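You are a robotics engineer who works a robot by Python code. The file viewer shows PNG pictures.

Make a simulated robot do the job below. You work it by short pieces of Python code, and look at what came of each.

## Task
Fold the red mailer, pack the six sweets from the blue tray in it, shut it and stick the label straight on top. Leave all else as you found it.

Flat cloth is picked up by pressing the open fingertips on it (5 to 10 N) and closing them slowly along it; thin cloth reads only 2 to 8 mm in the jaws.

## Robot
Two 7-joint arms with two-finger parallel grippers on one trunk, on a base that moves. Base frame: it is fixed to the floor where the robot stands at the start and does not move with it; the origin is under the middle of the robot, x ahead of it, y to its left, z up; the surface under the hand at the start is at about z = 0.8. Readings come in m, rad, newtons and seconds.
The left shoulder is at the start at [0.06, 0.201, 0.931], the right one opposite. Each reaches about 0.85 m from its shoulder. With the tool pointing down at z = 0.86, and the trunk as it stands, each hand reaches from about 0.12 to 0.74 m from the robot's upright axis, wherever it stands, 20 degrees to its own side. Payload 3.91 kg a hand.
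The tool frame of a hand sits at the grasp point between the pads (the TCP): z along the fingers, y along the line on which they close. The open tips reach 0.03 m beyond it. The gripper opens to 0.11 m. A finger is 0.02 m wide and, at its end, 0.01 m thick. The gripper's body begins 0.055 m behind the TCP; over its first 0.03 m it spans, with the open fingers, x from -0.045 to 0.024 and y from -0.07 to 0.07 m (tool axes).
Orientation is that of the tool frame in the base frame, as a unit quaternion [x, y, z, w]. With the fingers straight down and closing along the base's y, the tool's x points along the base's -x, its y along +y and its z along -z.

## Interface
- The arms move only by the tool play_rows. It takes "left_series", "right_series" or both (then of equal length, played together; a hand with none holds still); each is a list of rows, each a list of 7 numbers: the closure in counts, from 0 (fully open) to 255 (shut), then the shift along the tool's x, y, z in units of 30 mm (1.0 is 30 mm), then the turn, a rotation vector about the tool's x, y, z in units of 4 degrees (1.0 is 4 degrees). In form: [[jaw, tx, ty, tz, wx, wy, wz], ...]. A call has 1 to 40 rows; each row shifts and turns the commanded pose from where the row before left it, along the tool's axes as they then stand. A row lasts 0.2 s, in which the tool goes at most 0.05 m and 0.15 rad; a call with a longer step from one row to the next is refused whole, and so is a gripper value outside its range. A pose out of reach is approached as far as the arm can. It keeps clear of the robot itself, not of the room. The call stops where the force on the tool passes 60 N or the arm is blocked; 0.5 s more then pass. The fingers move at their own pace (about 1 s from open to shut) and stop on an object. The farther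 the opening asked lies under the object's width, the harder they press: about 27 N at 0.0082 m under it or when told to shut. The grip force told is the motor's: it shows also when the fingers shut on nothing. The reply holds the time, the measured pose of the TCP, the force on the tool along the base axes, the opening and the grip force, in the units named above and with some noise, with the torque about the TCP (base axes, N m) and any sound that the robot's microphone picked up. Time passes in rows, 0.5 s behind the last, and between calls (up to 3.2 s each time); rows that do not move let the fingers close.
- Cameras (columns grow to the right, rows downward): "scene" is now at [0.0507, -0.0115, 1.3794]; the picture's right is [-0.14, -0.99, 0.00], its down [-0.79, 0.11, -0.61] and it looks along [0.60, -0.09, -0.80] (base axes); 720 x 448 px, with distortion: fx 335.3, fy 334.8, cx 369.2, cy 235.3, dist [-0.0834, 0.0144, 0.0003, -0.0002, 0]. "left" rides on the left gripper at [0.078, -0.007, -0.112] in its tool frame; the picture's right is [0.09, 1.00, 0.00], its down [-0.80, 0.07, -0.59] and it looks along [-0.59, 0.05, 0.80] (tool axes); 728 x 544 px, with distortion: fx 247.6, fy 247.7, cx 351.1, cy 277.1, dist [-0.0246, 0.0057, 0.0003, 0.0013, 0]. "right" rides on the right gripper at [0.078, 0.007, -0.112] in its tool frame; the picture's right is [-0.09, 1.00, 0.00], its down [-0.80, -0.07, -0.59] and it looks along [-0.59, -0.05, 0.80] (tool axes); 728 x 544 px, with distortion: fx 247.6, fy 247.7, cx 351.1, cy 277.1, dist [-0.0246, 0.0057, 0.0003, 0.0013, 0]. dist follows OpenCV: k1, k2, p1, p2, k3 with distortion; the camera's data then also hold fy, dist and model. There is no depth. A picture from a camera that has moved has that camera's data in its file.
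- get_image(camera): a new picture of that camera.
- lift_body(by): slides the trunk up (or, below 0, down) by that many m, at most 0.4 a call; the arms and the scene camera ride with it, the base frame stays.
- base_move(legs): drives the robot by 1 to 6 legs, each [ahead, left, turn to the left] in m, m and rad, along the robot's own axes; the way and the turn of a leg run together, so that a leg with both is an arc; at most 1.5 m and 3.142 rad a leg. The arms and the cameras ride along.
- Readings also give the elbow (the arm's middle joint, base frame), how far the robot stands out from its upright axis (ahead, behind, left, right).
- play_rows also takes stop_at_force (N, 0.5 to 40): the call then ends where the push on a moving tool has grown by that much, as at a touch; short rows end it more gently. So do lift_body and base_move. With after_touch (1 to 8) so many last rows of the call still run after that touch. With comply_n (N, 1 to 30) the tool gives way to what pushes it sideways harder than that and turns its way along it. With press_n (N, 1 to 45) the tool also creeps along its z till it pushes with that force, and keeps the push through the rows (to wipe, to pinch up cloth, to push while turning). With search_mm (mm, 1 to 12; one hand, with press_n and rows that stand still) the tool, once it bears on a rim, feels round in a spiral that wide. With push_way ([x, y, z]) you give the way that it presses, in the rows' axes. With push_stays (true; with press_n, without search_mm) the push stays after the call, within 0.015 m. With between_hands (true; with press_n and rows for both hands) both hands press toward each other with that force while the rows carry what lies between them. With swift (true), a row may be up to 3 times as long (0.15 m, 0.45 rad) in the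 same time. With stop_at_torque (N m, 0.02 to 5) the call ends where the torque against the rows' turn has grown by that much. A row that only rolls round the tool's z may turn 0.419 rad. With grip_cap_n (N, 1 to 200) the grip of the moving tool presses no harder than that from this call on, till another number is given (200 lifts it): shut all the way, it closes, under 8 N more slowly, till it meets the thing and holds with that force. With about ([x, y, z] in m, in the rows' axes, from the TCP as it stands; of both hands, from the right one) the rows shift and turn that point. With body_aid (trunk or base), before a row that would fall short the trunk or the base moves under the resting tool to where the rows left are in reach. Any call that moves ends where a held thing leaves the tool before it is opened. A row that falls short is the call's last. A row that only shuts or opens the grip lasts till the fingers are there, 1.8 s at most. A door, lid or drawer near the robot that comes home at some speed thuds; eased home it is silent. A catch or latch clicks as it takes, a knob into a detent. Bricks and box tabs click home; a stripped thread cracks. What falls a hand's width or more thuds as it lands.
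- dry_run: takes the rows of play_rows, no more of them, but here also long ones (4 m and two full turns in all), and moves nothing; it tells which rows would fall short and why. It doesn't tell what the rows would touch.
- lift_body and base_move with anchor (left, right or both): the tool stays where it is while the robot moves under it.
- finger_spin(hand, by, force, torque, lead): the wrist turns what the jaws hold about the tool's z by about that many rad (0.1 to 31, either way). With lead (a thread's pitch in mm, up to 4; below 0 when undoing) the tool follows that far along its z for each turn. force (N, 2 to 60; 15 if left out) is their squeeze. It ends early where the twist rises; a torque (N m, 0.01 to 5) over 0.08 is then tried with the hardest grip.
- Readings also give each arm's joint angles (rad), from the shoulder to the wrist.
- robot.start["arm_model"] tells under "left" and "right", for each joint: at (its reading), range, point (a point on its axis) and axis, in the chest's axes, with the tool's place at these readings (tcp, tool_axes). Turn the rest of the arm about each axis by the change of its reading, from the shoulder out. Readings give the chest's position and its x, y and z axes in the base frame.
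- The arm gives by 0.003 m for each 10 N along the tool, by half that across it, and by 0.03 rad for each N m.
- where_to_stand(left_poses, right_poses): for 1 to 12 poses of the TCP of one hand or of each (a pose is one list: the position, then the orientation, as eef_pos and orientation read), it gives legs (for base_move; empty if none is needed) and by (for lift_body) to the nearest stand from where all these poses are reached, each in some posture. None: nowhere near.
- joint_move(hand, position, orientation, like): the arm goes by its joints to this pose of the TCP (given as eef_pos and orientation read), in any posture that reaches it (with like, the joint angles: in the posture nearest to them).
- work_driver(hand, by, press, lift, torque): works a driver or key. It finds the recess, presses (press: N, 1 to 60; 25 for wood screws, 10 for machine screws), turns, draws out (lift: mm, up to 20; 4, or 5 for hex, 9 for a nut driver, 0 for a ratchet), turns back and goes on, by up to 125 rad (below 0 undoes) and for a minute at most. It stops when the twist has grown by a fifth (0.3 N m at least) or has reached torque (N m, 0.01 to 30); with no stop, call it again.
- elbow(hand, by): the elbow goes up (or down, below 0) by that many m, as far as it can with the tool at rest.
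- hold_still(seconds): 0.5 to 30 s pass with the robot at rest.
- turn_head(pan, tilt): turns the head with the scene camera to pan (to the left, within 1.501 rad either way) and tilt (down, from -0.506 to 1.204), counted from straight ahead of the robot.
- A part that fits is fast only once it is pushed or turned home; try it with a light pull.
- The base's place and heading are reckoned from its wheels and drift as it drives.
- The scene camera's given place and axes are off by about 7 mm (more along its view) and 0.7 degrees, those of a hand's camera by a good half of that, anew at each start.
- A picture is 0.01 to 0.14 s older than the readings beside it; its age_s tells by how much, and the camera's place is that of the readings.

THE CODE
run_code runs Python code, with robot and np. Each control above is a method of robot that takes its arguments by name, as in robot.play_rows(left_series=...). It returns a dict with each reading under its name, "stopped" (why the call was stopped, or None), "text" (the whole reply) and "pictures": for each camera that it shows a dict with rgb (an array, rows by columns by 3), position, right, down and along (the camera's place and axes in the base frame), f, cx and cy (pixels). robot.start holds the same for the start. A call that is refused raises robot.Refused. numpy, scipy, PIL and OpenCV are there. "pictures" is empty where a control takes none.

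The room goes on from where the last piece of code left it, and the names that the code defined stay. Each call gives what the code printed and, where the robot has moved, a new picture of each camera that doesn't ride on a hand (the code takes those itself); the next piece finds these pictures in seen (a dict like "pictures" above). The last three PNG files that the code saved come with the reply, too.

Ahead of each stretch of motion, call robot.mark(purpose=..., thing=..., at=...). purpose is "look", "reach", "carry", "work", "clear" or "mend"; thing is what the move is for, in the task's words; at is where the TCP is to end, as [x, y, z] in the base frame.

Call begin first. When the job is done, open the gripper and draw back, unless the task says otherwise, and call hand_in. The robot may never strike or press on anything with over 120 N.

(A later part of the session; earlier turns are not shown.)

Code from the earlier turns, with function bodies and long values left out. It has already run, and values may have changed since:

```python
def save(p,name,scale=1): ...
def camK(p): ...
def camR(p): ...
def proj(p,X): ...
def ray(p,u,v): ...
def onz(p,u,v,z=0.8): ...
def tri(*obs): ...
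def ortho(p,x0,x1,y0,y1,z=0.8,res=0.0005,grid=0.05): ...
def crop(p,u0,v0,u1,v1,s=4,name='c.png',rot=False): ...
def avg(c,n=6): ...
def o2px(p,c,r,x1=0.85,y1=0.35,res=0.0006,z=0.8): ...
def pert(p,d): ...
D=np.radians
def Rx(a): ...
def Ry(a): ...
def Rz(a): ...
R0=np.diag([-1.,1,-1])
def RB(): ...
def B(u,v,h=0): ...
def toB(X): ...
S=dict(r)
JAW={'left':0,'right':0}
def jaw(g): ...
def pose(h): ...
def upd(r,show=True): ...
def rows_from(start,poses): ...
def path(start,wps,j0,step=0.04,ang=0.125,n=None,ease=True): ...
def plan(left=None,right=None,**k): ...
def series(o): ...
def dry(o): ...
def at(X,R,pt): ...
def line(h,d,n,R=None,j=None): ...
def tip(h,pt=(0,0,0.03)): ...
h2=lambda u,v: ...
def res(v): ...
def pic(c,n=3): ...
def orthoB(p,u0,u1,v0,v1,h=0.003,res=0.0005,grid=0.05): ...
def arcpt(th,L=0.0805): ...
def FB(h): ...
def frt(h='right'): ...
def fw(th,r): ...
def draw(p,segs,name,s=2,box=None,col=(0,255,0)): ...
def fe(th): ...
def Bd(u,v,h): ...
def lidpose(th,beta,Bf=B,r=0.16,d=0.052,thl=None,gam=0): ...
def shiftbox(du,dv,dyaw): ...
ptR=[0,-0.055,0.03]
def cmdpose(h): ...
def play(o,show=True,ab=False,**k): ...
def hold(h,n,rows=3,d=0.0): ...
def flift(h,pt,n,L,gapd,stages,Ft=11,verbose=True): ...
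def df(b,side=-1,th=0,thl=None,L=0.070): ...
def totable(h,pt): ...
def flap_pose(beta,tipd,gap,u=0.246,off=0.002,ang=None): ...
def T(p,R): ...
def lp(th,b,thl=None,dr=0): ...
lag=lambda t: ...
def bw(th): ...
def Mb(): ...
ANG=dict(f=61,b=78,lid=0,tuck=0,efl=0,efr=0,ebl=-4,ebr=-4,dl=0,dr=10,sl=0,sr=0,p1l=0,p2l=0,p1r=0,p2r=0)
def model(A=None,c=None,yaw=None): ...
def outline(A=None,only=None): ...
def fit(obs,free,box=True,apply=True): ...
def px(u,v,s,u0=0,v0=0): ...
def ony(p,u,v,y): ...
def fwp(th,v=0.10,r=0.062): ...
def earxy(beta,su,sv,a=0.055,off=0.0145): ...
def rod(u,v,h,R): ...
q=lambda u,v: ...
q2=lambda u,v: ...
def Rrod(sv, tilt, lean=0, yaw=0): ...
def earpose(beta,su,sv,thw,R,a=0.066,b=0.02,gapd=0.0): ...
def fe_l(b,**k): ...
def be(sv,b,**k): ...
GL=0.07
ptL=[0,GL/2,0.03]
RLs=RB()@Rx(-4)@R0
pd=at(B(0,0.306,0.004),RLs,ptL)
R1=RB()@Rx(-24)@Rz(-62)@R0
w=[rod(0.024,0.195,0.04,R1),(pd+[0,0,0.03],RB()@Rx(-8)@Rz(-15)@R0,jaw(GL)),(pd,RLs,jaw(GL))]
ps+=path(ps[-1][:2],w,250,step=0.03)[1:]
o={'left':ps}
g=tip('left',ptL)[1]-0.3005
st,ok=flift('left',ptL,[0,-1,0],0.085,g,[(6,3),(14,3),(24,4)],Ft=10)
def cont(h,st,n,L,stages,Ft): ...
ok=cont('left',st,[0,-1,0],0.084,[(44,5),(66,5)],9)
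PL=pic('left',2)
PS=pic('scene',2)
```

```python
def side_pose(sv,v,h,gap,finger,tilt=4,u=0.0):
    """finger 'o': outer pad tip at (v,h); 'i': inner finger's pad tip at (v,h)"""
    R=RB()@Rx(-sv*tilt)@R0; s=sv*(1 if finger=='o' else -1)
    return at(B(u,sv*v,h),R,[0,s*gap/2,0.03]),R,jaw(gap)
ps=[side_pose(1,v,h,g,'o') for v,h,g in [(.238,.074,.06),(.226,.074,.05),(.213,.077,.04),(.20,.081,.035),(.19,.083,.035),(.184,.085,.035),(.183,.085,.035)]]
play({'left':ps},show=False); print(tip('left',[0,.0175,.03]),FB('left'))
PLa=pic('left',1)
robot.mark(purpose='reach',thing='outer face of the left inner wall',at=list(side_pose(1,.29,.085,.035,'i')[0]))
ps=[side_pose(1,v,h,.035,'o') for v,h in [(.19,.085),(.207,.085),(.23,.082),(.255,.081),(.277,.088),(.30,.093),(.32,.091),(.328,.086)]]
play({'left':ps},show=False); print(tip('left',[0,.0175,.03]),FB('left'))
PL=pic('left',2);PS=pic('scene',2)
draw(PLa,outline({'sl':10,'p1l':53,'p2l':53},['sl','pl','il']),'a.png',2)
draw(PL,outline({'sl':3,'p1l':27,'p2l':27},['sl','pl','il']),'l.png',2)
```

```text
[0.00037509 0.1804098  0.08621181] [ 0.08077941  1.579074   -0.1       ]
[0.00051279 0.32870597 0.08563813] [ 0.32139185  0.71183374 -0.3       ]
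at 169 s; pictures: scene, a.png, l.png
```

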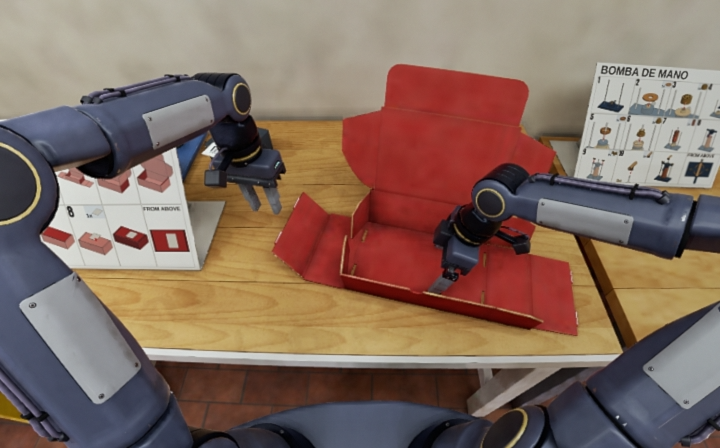

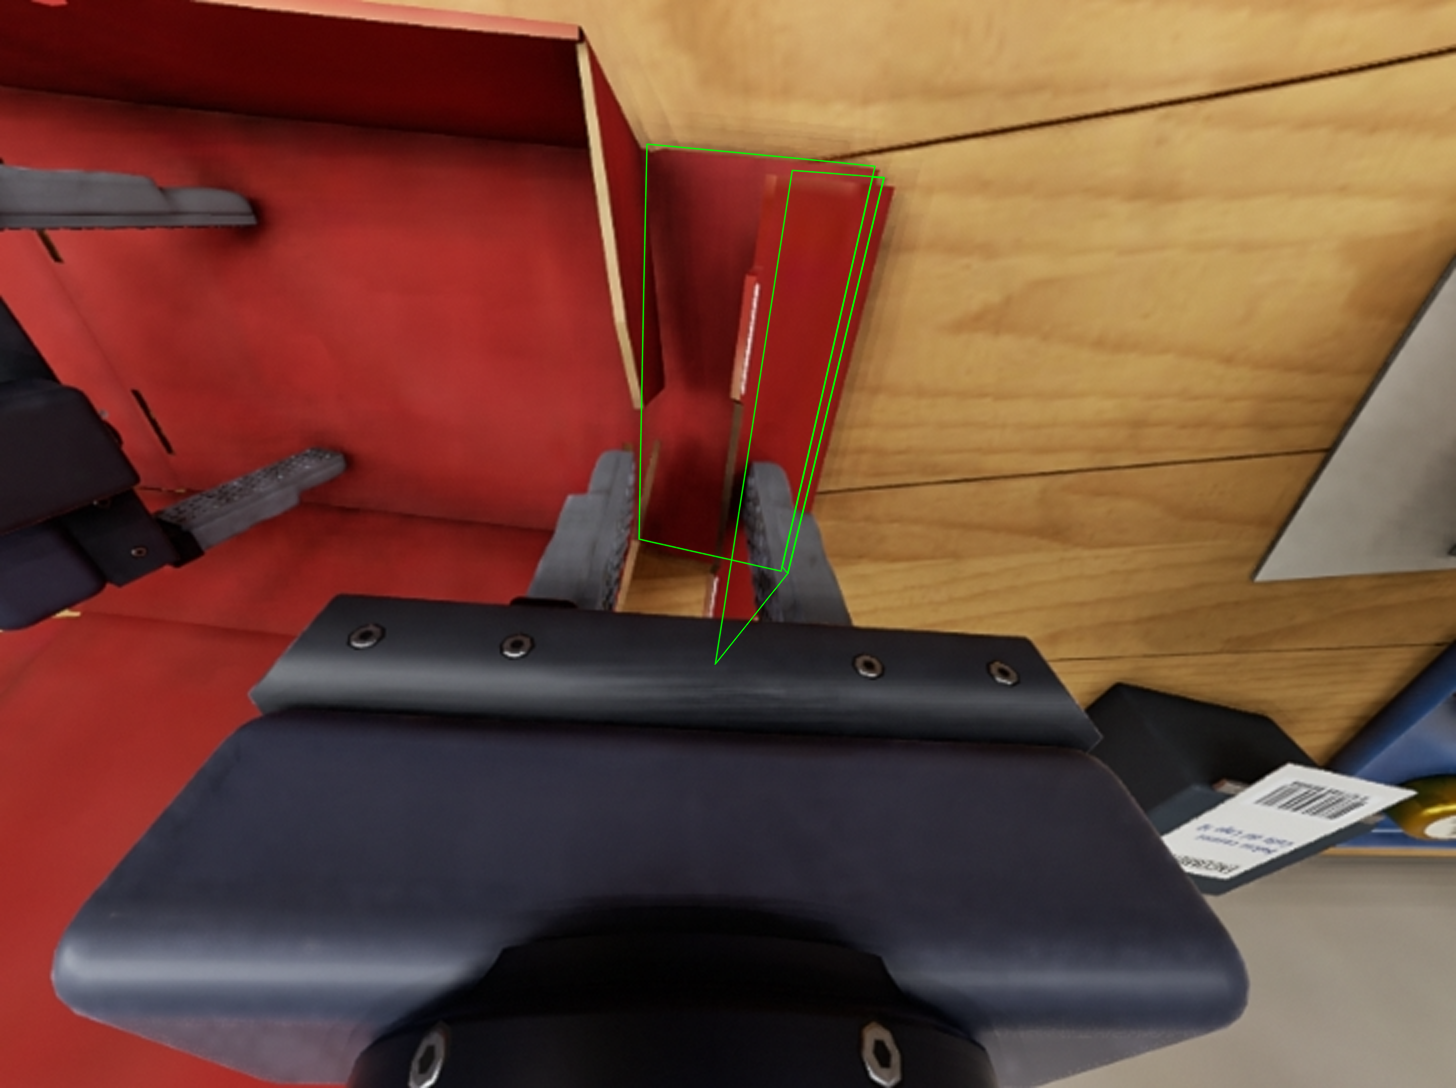

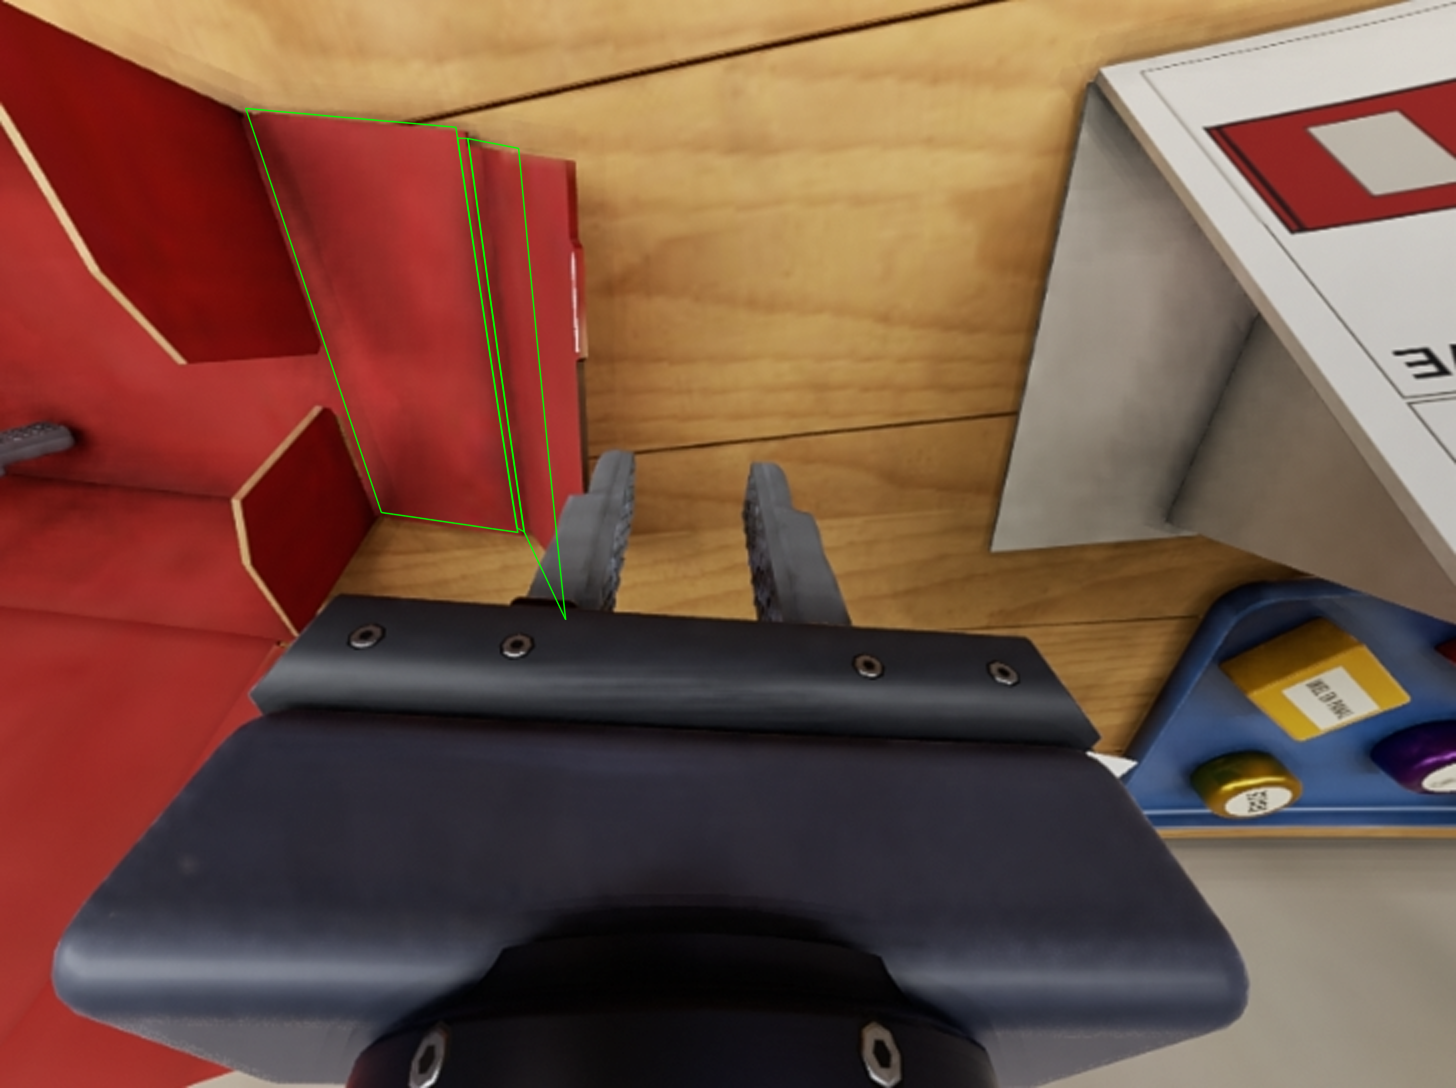

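```python
ANG.update(sl=1,p1l=21,p2l=21)
def spine(al): return np.array([0.1335+0.083*np.cos(D(al)),0.0015+0.083*np.sin(D(al))])
def pinch_side(sv,al,ga,r=0.05,gap=0.003,j=None):
    X=spine(al)+r*np.array([np.cos(D(ga)),np.sin(D(ga))])+(0.0015)*np.array([np.sin(D(ga)),-np.cos(D(ga))])
    p,R,jj=side_pose(sv,X[0],X[1],gap,'o',tilt=90-ga); return p,R,(jj if j is None else j)
w=[side_pose(1,.303,.076,.05,'o',tilt=15),side_pose(1,.288,.048,.05,'o',tilt=22),side_pose(1,.262,.046,.036,'o',tilt=22),pinch_side(1,0,68,gap=0.016)]
o=plan(left=w,step=0.013,ang=0.09)
o['left']+=[pinch_side(1,0,68,gap=0.009)]+[pinch_side(1,0,68,j=255)]*3
robot.mark(purpose='reach',thing='pinch the left inner wall',at=list(o['left'][-1][0]))
play(o)
PL=pic('left',1); draw(PL,outline({'sl':0,'p1l':34,'p2l':34},['sl','pl','il']),'l.png',2)
```

```text
t 171.8 stopped: None
  left p [0.5262 0.1174 0.874 ] box [-0.0013  0.2483  0.074 ] z [-0.    -0.371 -0.929] y [-0.003  0.929 -0.371] F [0.5, 2.9, 0.5] T [0.22, -0.03, -0.03] gap 0.0023 27.3
  right p [ 0.4498 -0.1583  0.8342] box [-0.0012 -0.0378  0.0342] z [-0.005  0.256 -0.967] y [-1.    -0.018  0.   ] F [-4.2, -2.3, 23.5] T [-0.14, 0.14, 0.01] gap 0.0985 0.2
  >> left joints allow a turn about the tool's z of: [3.665, -3.84]
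at 172 s; pictures: scene, l.png
```

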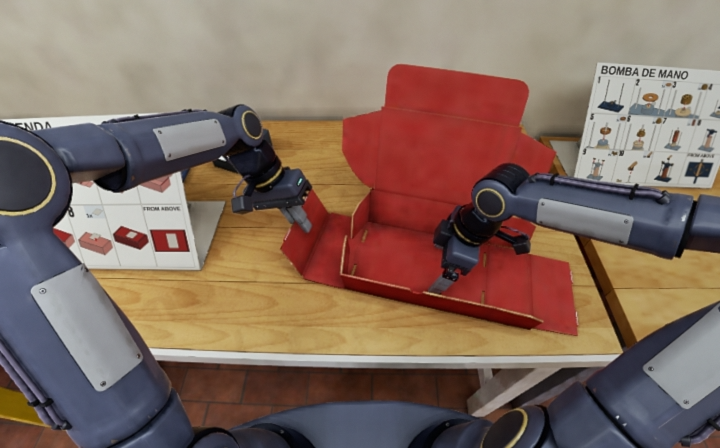

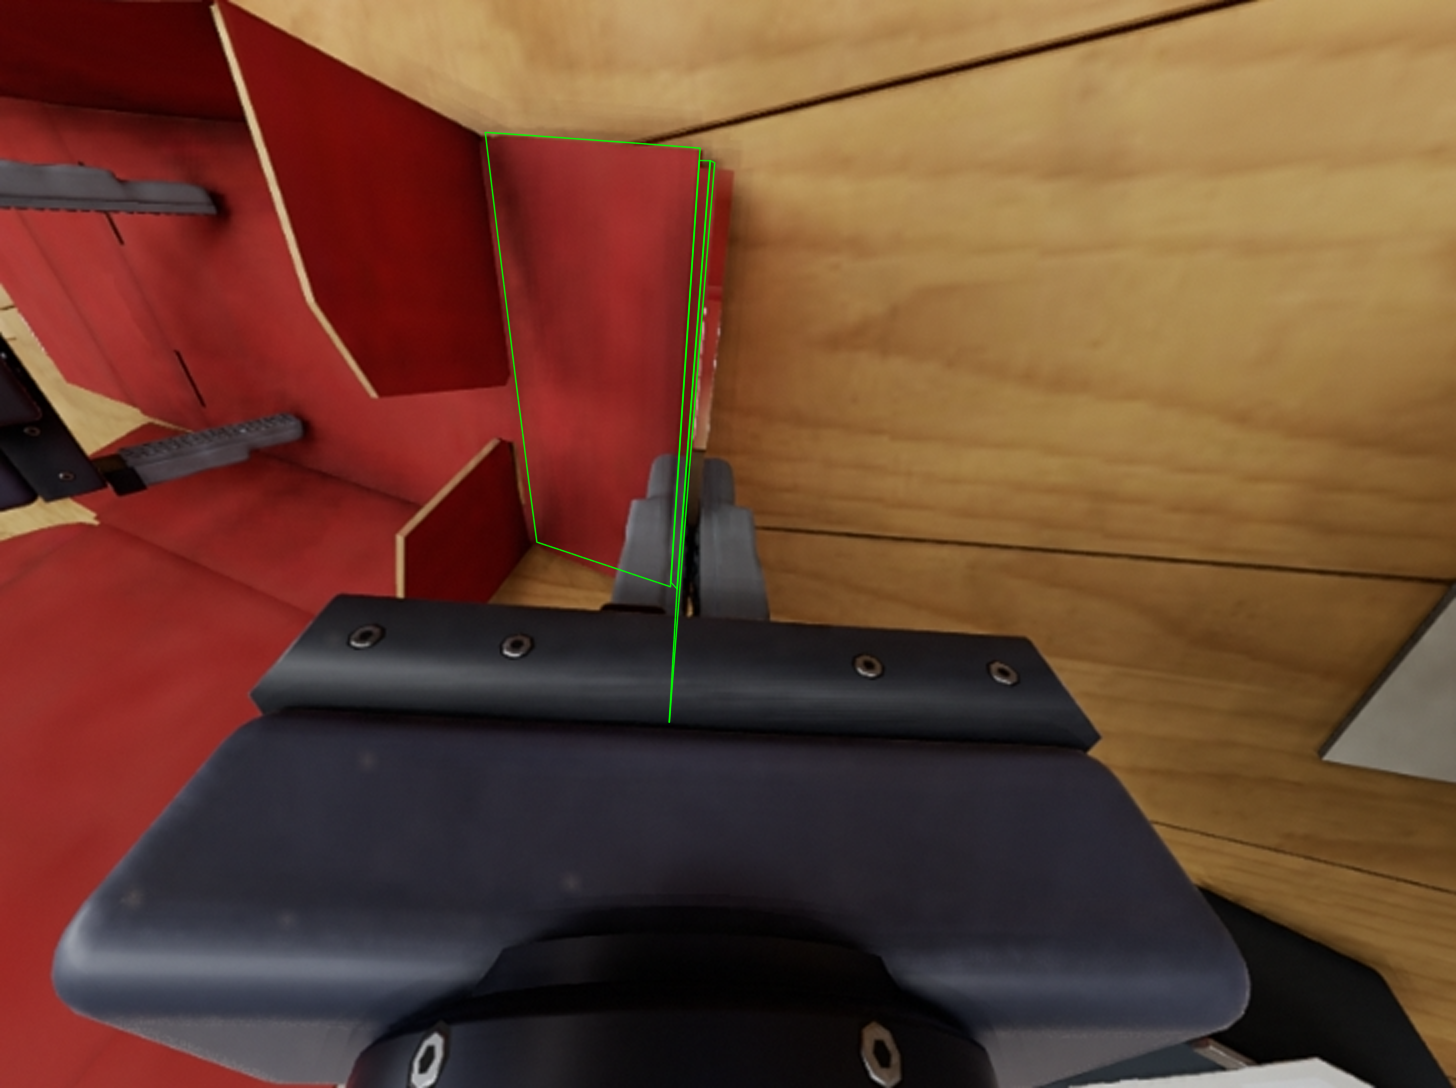

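```python
robot.mark(purpose='work',thing='raise the left side wall of the mailer',at=list(pinch_side(1,90,99)[0]))
o={'left':[pinch_side(1,a,68+a*31/90,j=255) for a in [3,9,17,26,35,44,53,62,70,77,83,87,89]]}
play(o)
PL=pic('left',2);PS=pic('scene',2)
draw(PL,outline({'sl':89,'p1l':5,'p2l':5,'efl':90,'ebl':90},['sl','pl','il','efl','ebl']),'l.png',2);crop(PS,280,130,460,320,6,'c.png')
```

```text
t 174.9 stopped: None
  left p [ 0.495  -0.0031  0.9653] box [0.0009 0.1239 0.1653] z [-0.002  0.147 -0.989] y [-0.001  0.989  0.147] F [1.7, 2.0, -8.7] T [0.16, 0.12, -0.01] gap 0.0023 26.8
  right p [ 0.4508 -0.1576  0.8355] box [-0.0004 -0.0368  0.0355] z [-0.004  0.256 -0.967] y [-1.    -0.013  0.001] F [-3.1, -2.9, 23.9] T [-0.1, 0.2, -0.15] gap 0.0985 0.2
  >> left joints allow a turn about the tool's z of: [3.84, -3.491]
at 175 s; pictures: scene, l.png, c.png
```

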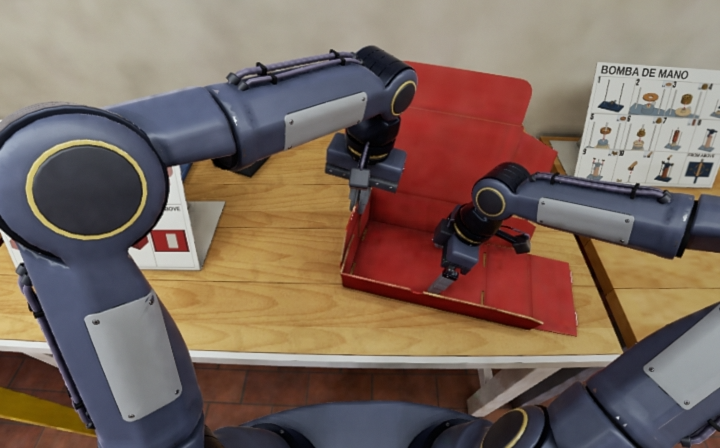

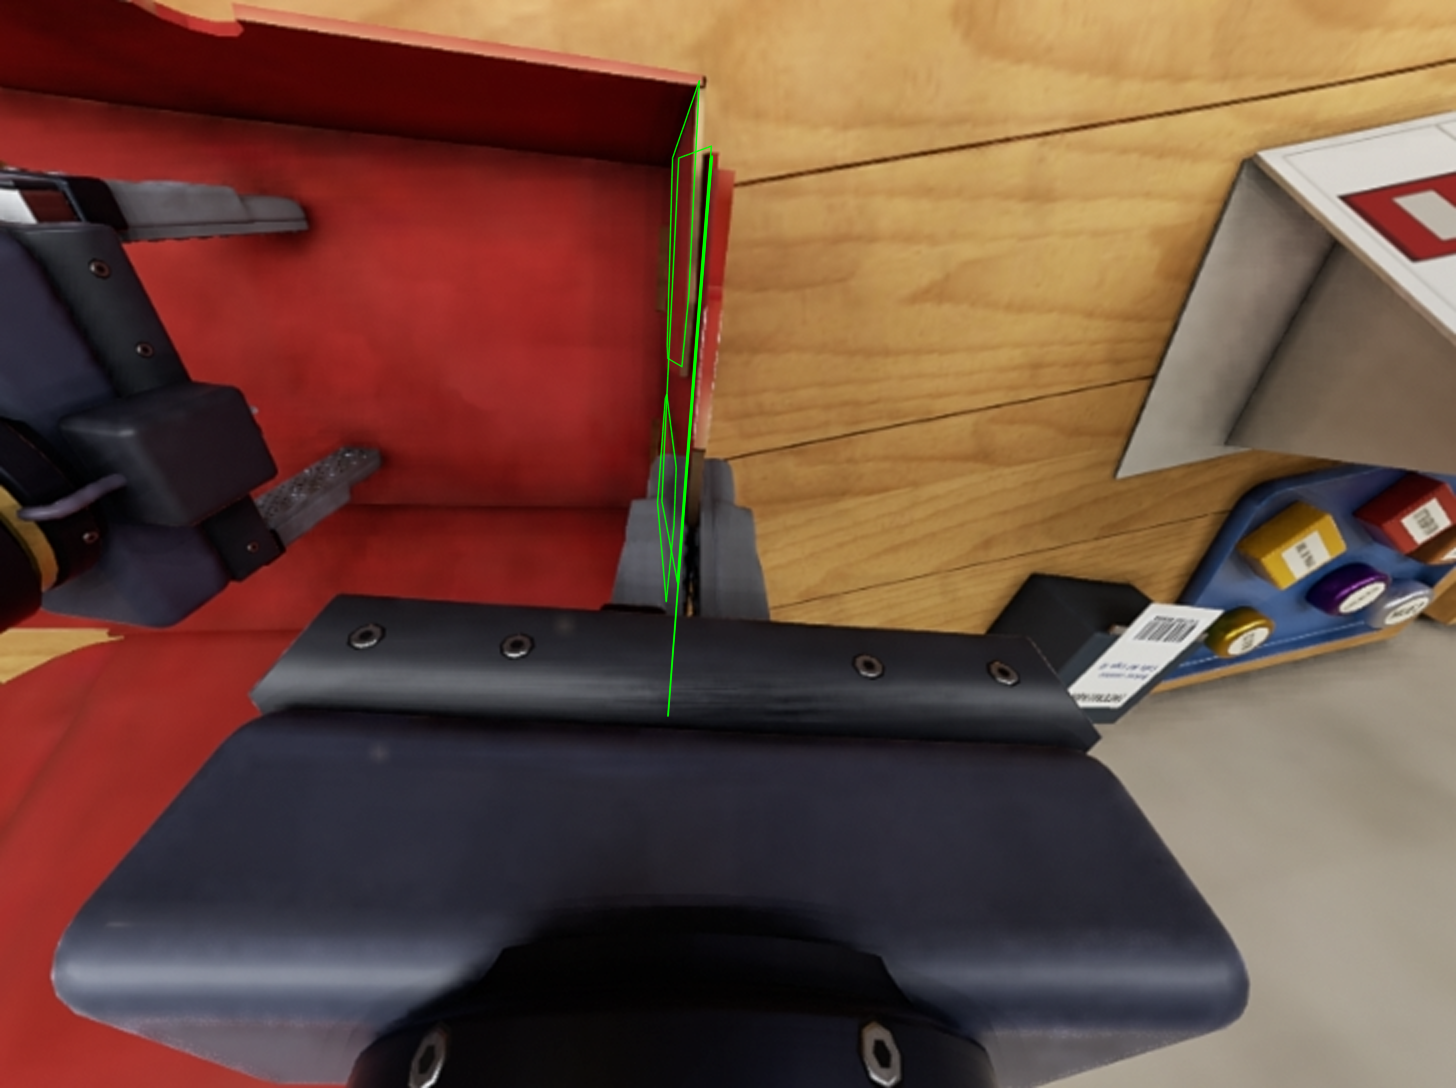

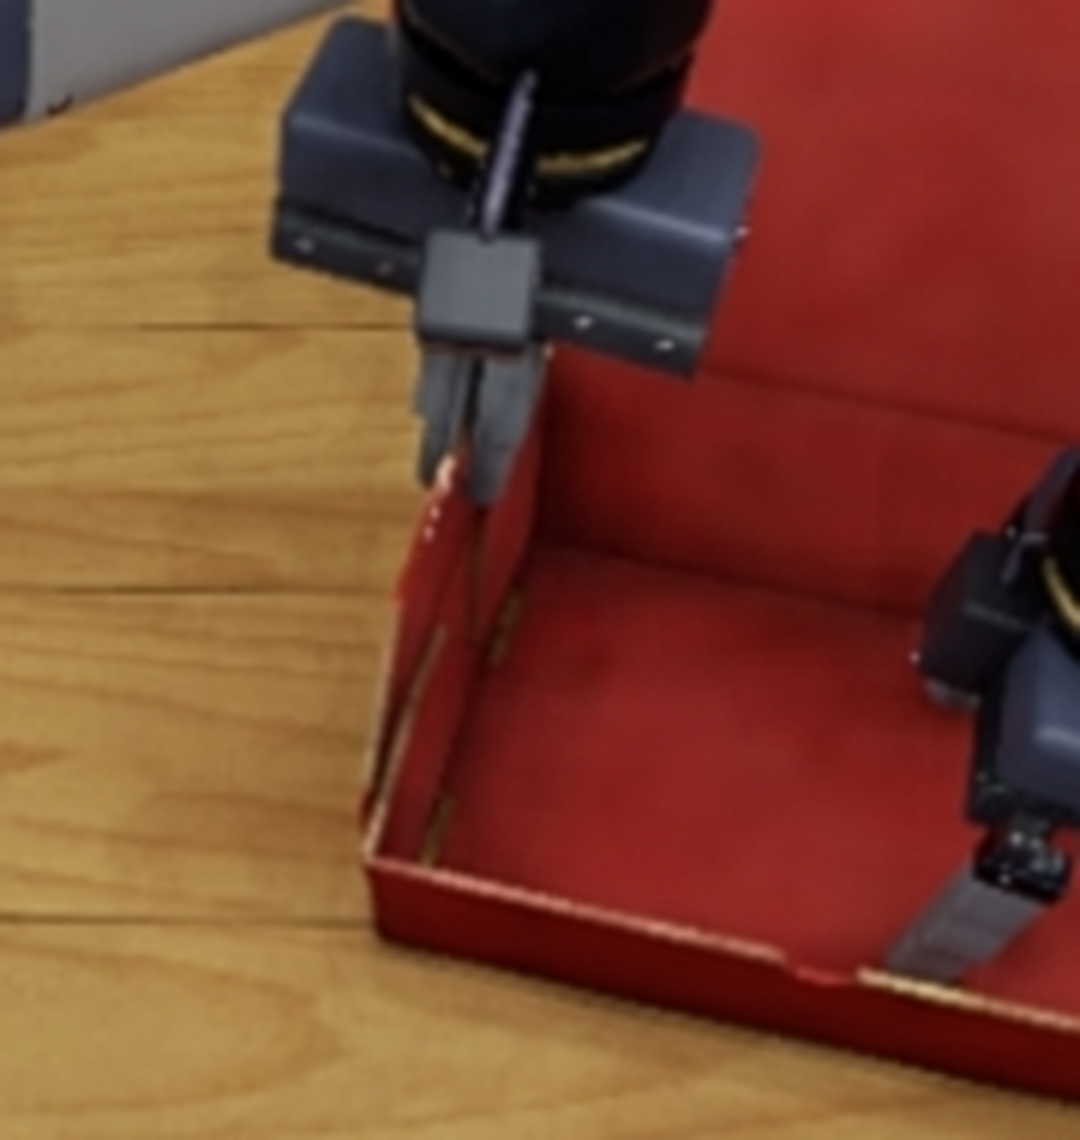

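```python
p,R=pose('left')
play({'left':[(p-[0,0,0.0015],R,255)]+[(p-[0,0,0.003],R,255)]*8},show=False); print(FB('left'))
PS1=pic('scene',2)
robot.mark(purpose='reach',thing='outer face of the left inner wall',at=list(side_pose(1,.24,.15,.035,'i')[0]))
p,R=pose('left')
ps=[(p,R,jaw(0.02)),(p+RB()@[0,.002,0],R,jaw(0.035))]+[side_pose(1,v,h,.035,'o',tilt=t) for v,h,t in [(.152,.131,-6),(.17,.128,-2),(.19,.124,2),(.21,.124,5),(.226,.134,8),(.24,.15,10),(.262,.153,12),(.278,.148,14)]]
play({'left':ps},show=False); print(tip('left',[0,.0175,.03]),FB('left'))
PL=pic('left',2);PS=pic('scene',2)
ANG.update(sl=40,p1l=19,p2l=19,efl=79,ebl=80)
draw(PL,outline(),'l.png',2);draw(PS,outline(),'a.png',3,(220,40,660,360))
```

```text
[ 0.38043833  1.24710332 -7.        ]
[0.0013853  0.27807765 0.14739968] [-0.46564426  0.18214122  0.4       ]
at 180 s; pictures: scene, l.png, a.png
```

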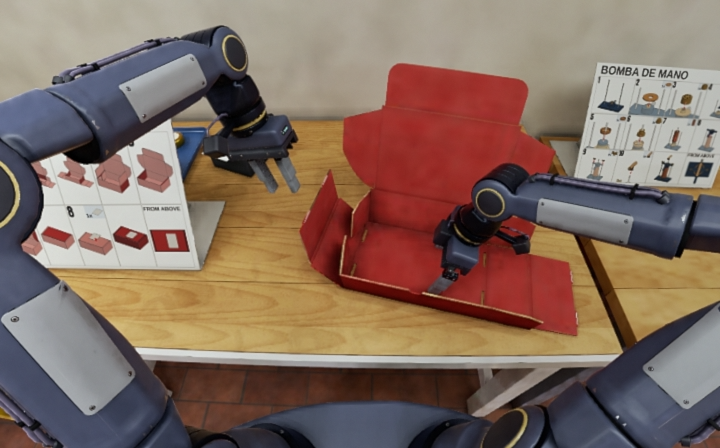

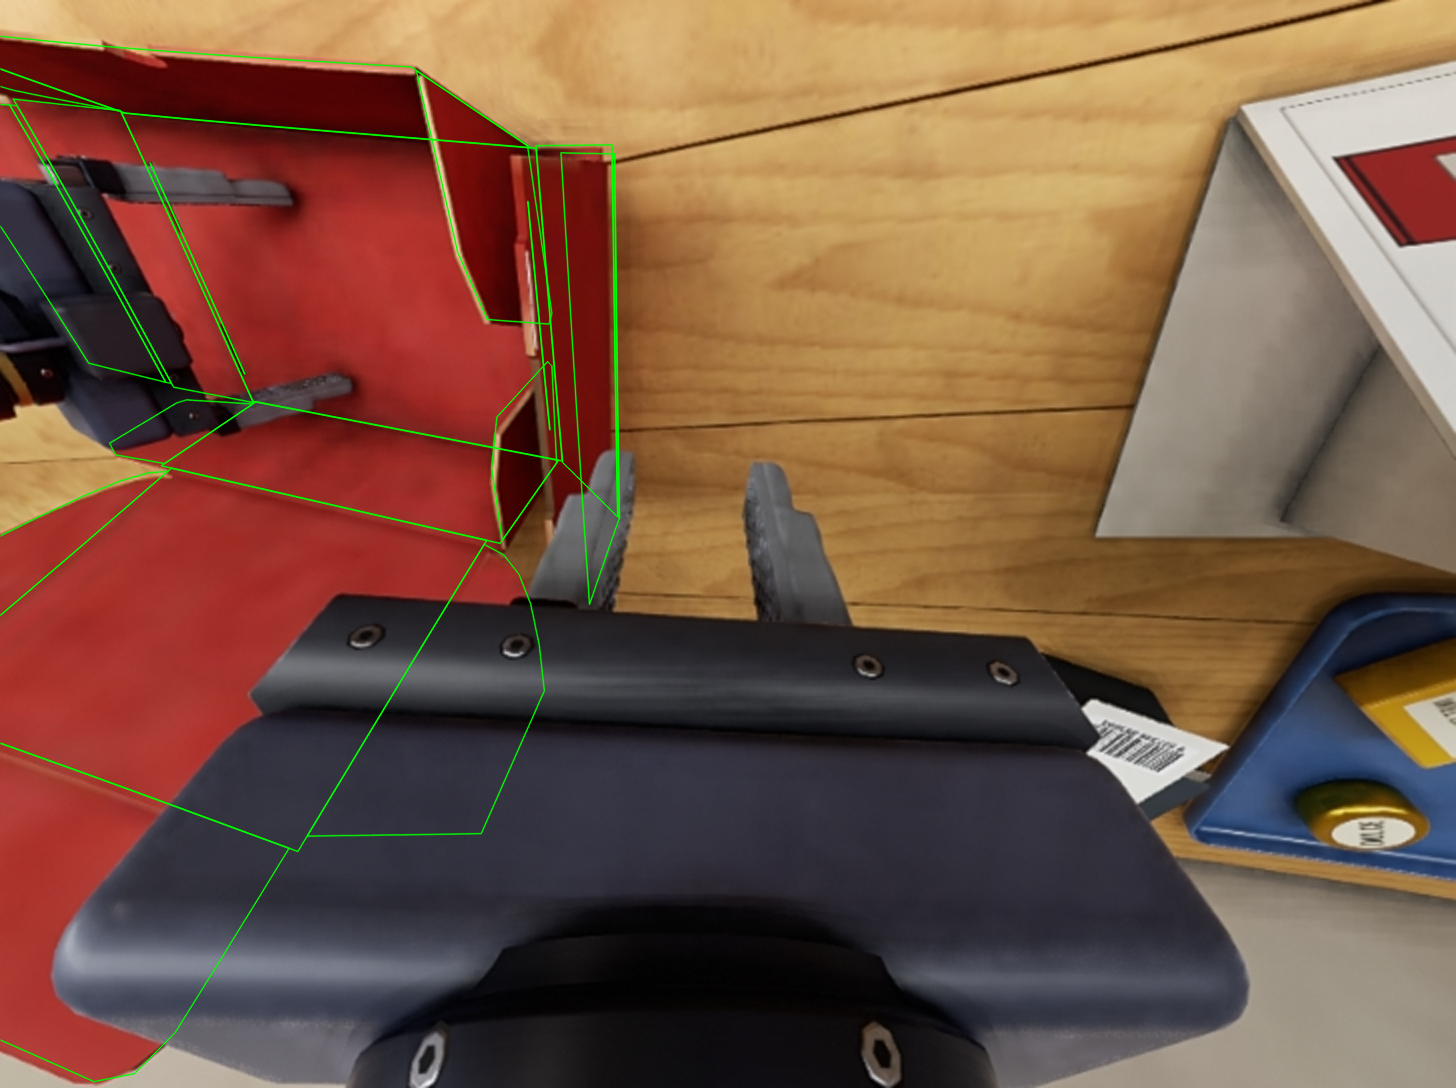

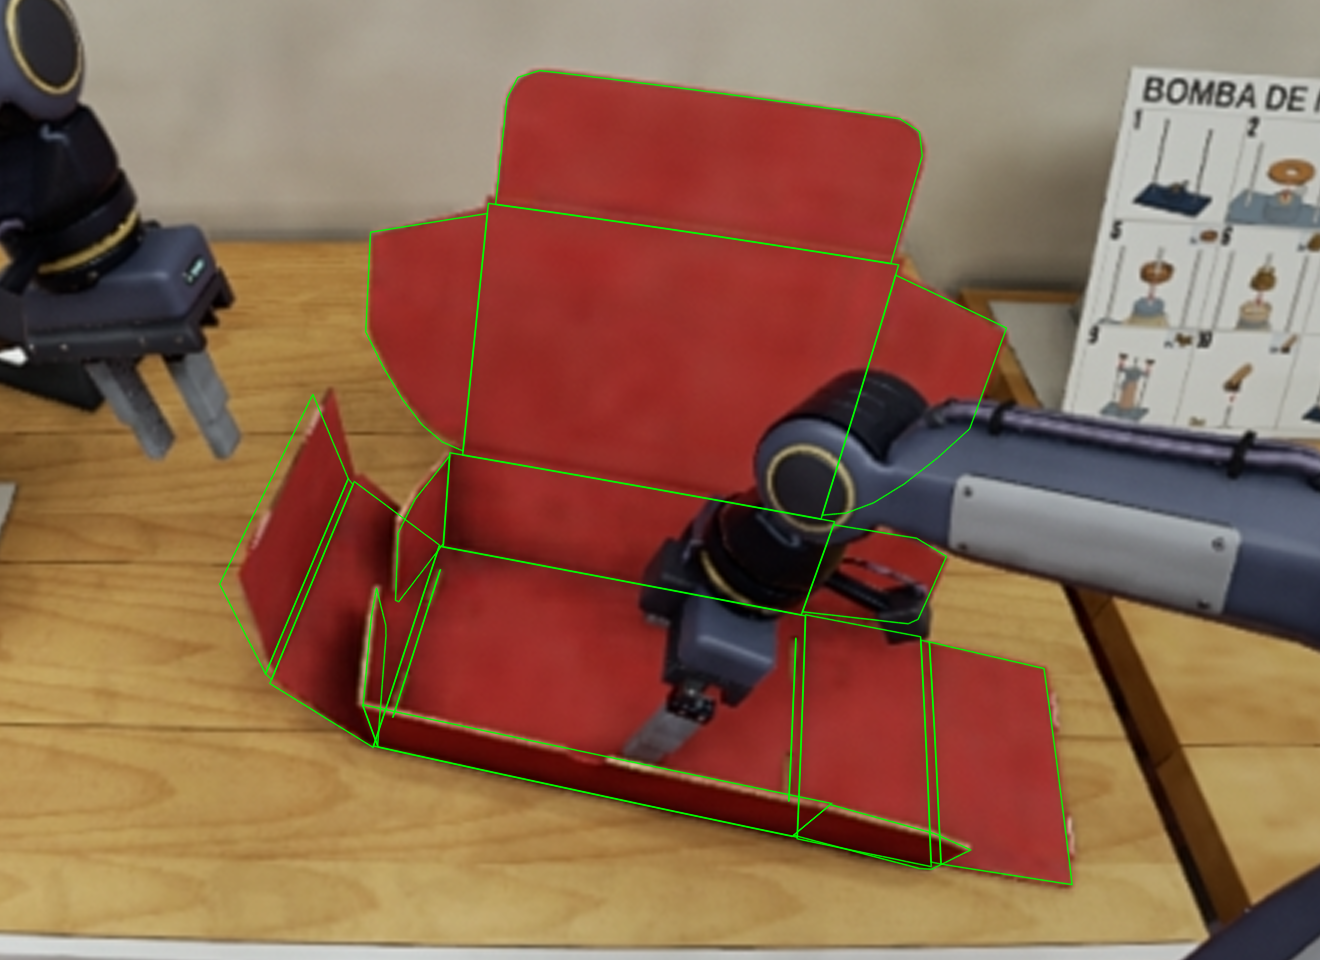

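```python
def roll_pose(sv,al,ga,gap,tilt=14,r=0.062,clear=0.0,Ls=0.081):
    n=np.array([np.sin(D(ga)),-np.cos(D(ga))]); yv=np.array([np.cos(D(tilt)),-np.sin(D(tilt))])
    sp=np.array([0.1335+Ls*np.cos(D(al)),0.0015+Ls*np.sin(D(al))])+0.003*np.array([np.cos(D((al+ga)/2)),np.sin(D((al+ga)/2))])*2
    C=sp+(r-0.003)*np.array([np.cos(D(ga)),np.sin(D(ga))])+(0.0015+clear+abs(n@yv)*0.0045)*n
    X=C+0.0045*yv
    return side_pose(sv,X[0],X[1],gap,'i',tilt=tilt)
ps=[side_pose(1,.238,.148,.055,'i',tilt=14),side_pose(1,.232,.137,.075,'i',tilt=14),roll_pose(1,43,86,.085,clear=.012),roll_pose(1,43,86,.085,clear=.003)]
ps+=[roll_pose(1,a,g,.085) for a,g in [(46,92),(53,103),(60,115),(67,127),(73,139),(79,151),(84,163),(87,173),(89,180),(89,182)]]
robot.mark(purpose='work',thing='roll the left inner wall over the ears',at=list(ps[-1][0]))
play({'left':ps})
PL=pic('left',2);PS=pic('scene',2)
draw(PL,outline({'sl':89,'p1l':46,'p2l':47},['sl','pl','il']),'l.png',2);crop(PS,280,130,460,320,6,'c.png')
```

```text
t 183.0 stopped: None
  left p [0.4947 0.0023 0.9174] box [-0.0008  0.129   0.1174] z [ 0.004 -0.279 -0.96 ] y [ 0.001  0.96  -0.279] F [0.8, 14.1, 25.1] T [-0.93, 0.38, -0.15] gap 0.0835 0.1
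  right p [ 0.4502 -0.1578  0.8339] box [-0.0009 -0.0372  0.0339] z [-0.002  0.255 -0.967] y [-1.    -0.012 -0.001] F [0.0, -3.8, 25.5] T [-0.14, 0.24, -0.06] gap 0.0985 0.0
  >> left joints allow a turn about the tool's z of: [3.84, -3.491]
at 183 s; pictures: scene, l.png, c.png
```

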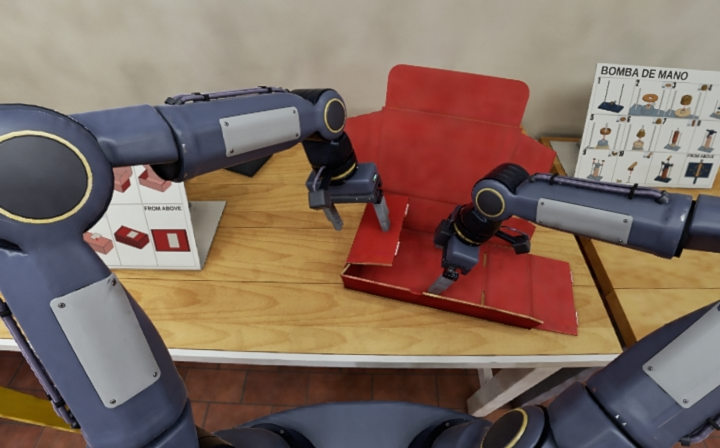

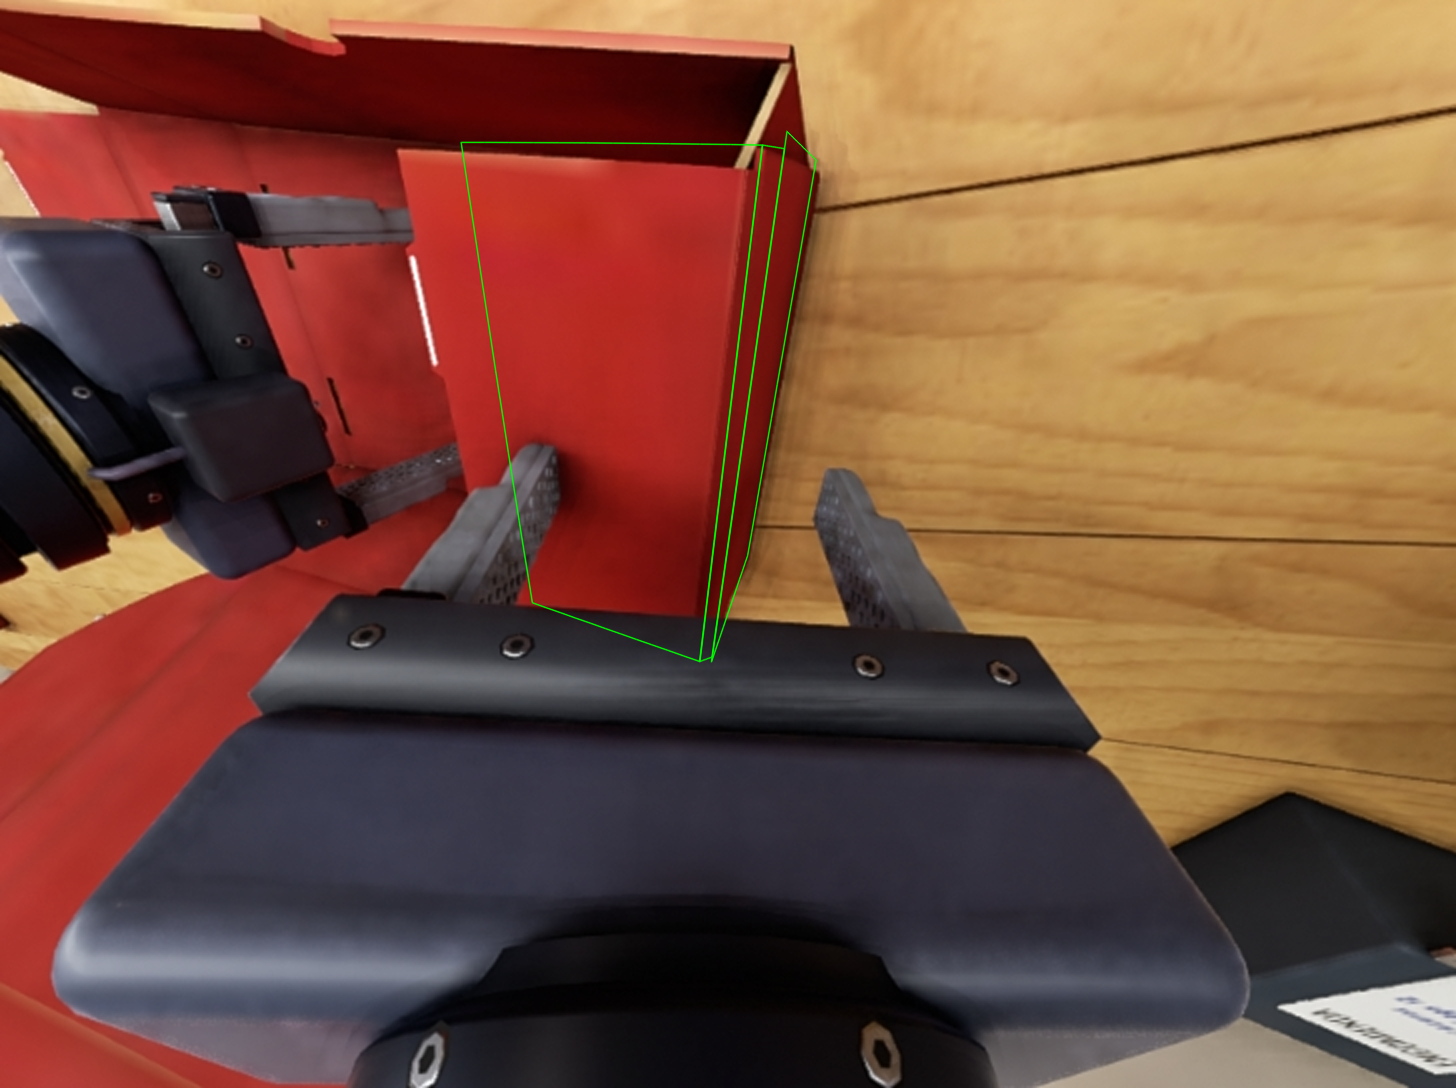

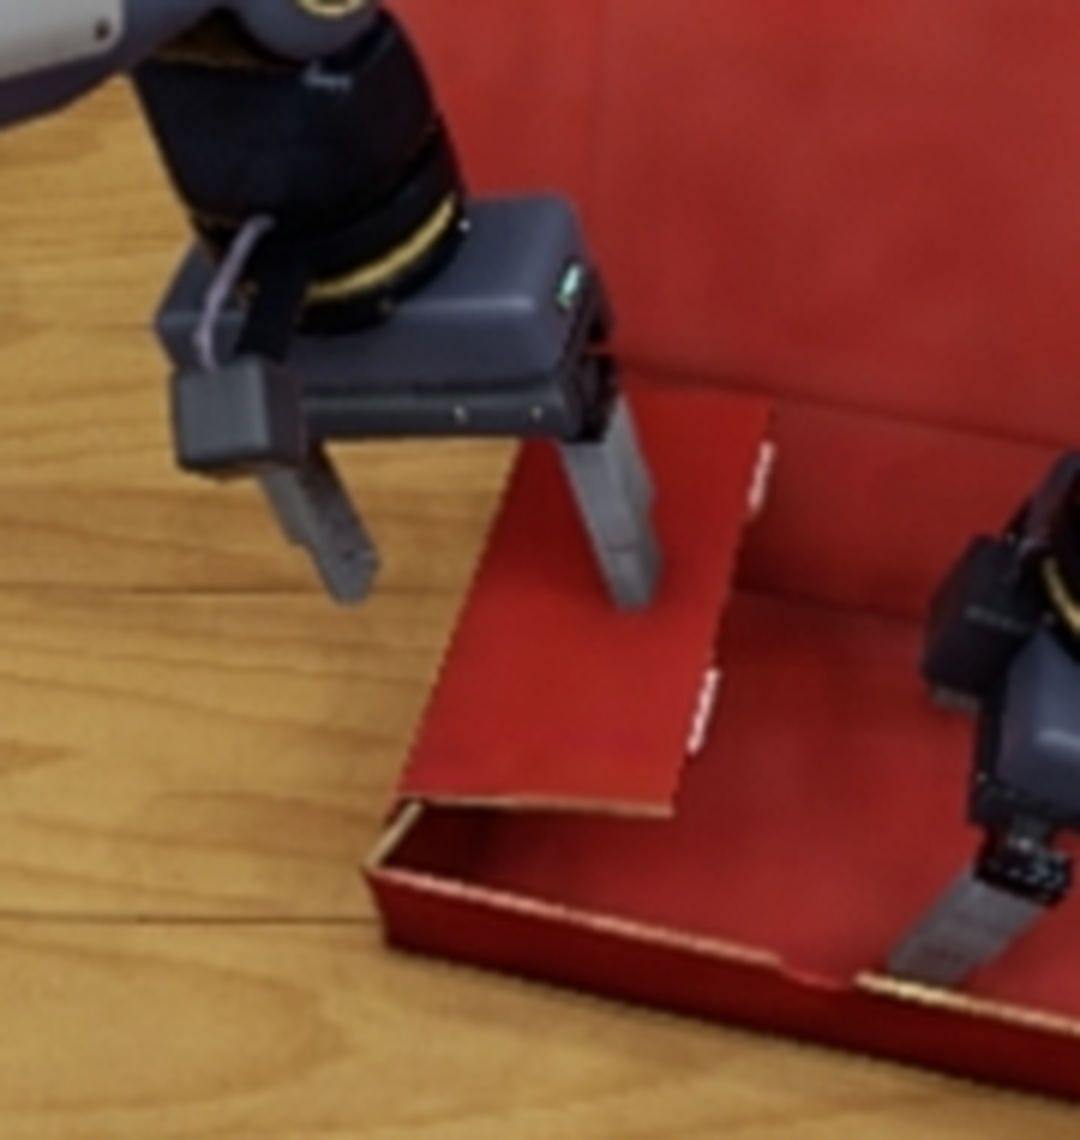

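```python
robot.mark(purpose='mend',thing='left inner wall (propped up by the ears)',at=list(roll_pose(1,43,86,.085,clear=.012)[0]))
ps=[roll_pose(1,a,g,.085,clear=c) for a,g,c in [(88,172,.001),(82,158,.001),(73,139,.002),(62,119,.002),(51,100,.003),(44,87,.006)]]+[side_pose(1,.222,.135,.085,'i',tilt=12),side_pose(1,.222,.155,.085,'i',tilt=10)]
play({'left':ps},ab=True)
PL=pic('left',2);PS=pic('scene',2)
ANG.update(sl=44,p1l=21,p2l=21)
draw(PL,outline(),'l.png',2);draw(PS,outline(),'a.png',3,(220,40,660,360))
```

```text
t 185.0 stopped: None
  left p [0.5319 0.1357 0.9728] box [-0.0007  0.2675  0.1728] z [-0.006 -0.168 -0.986] y [ 0.003  0.986 -0.168] F [-0.4, -0.5, 0.1] T [0.03, 0.0, -0.05] gap 0.0846 0.0
  right p [ 0.4502 -0.1579  0.8339] box [-0.0009 -0.0373  0.0339] z [-0.005  0.257 -0.966] y [-1.    -0.012  0.002] F [-3.7, -3.3, 25.0] T [-0.13, 0.18, -0.12] gap 0.0985 0.1
  >> left joints allow a turn about the tool's z of: [3.316, -3.84]
at 185 s; pictures: scene, l.png, a.png
```

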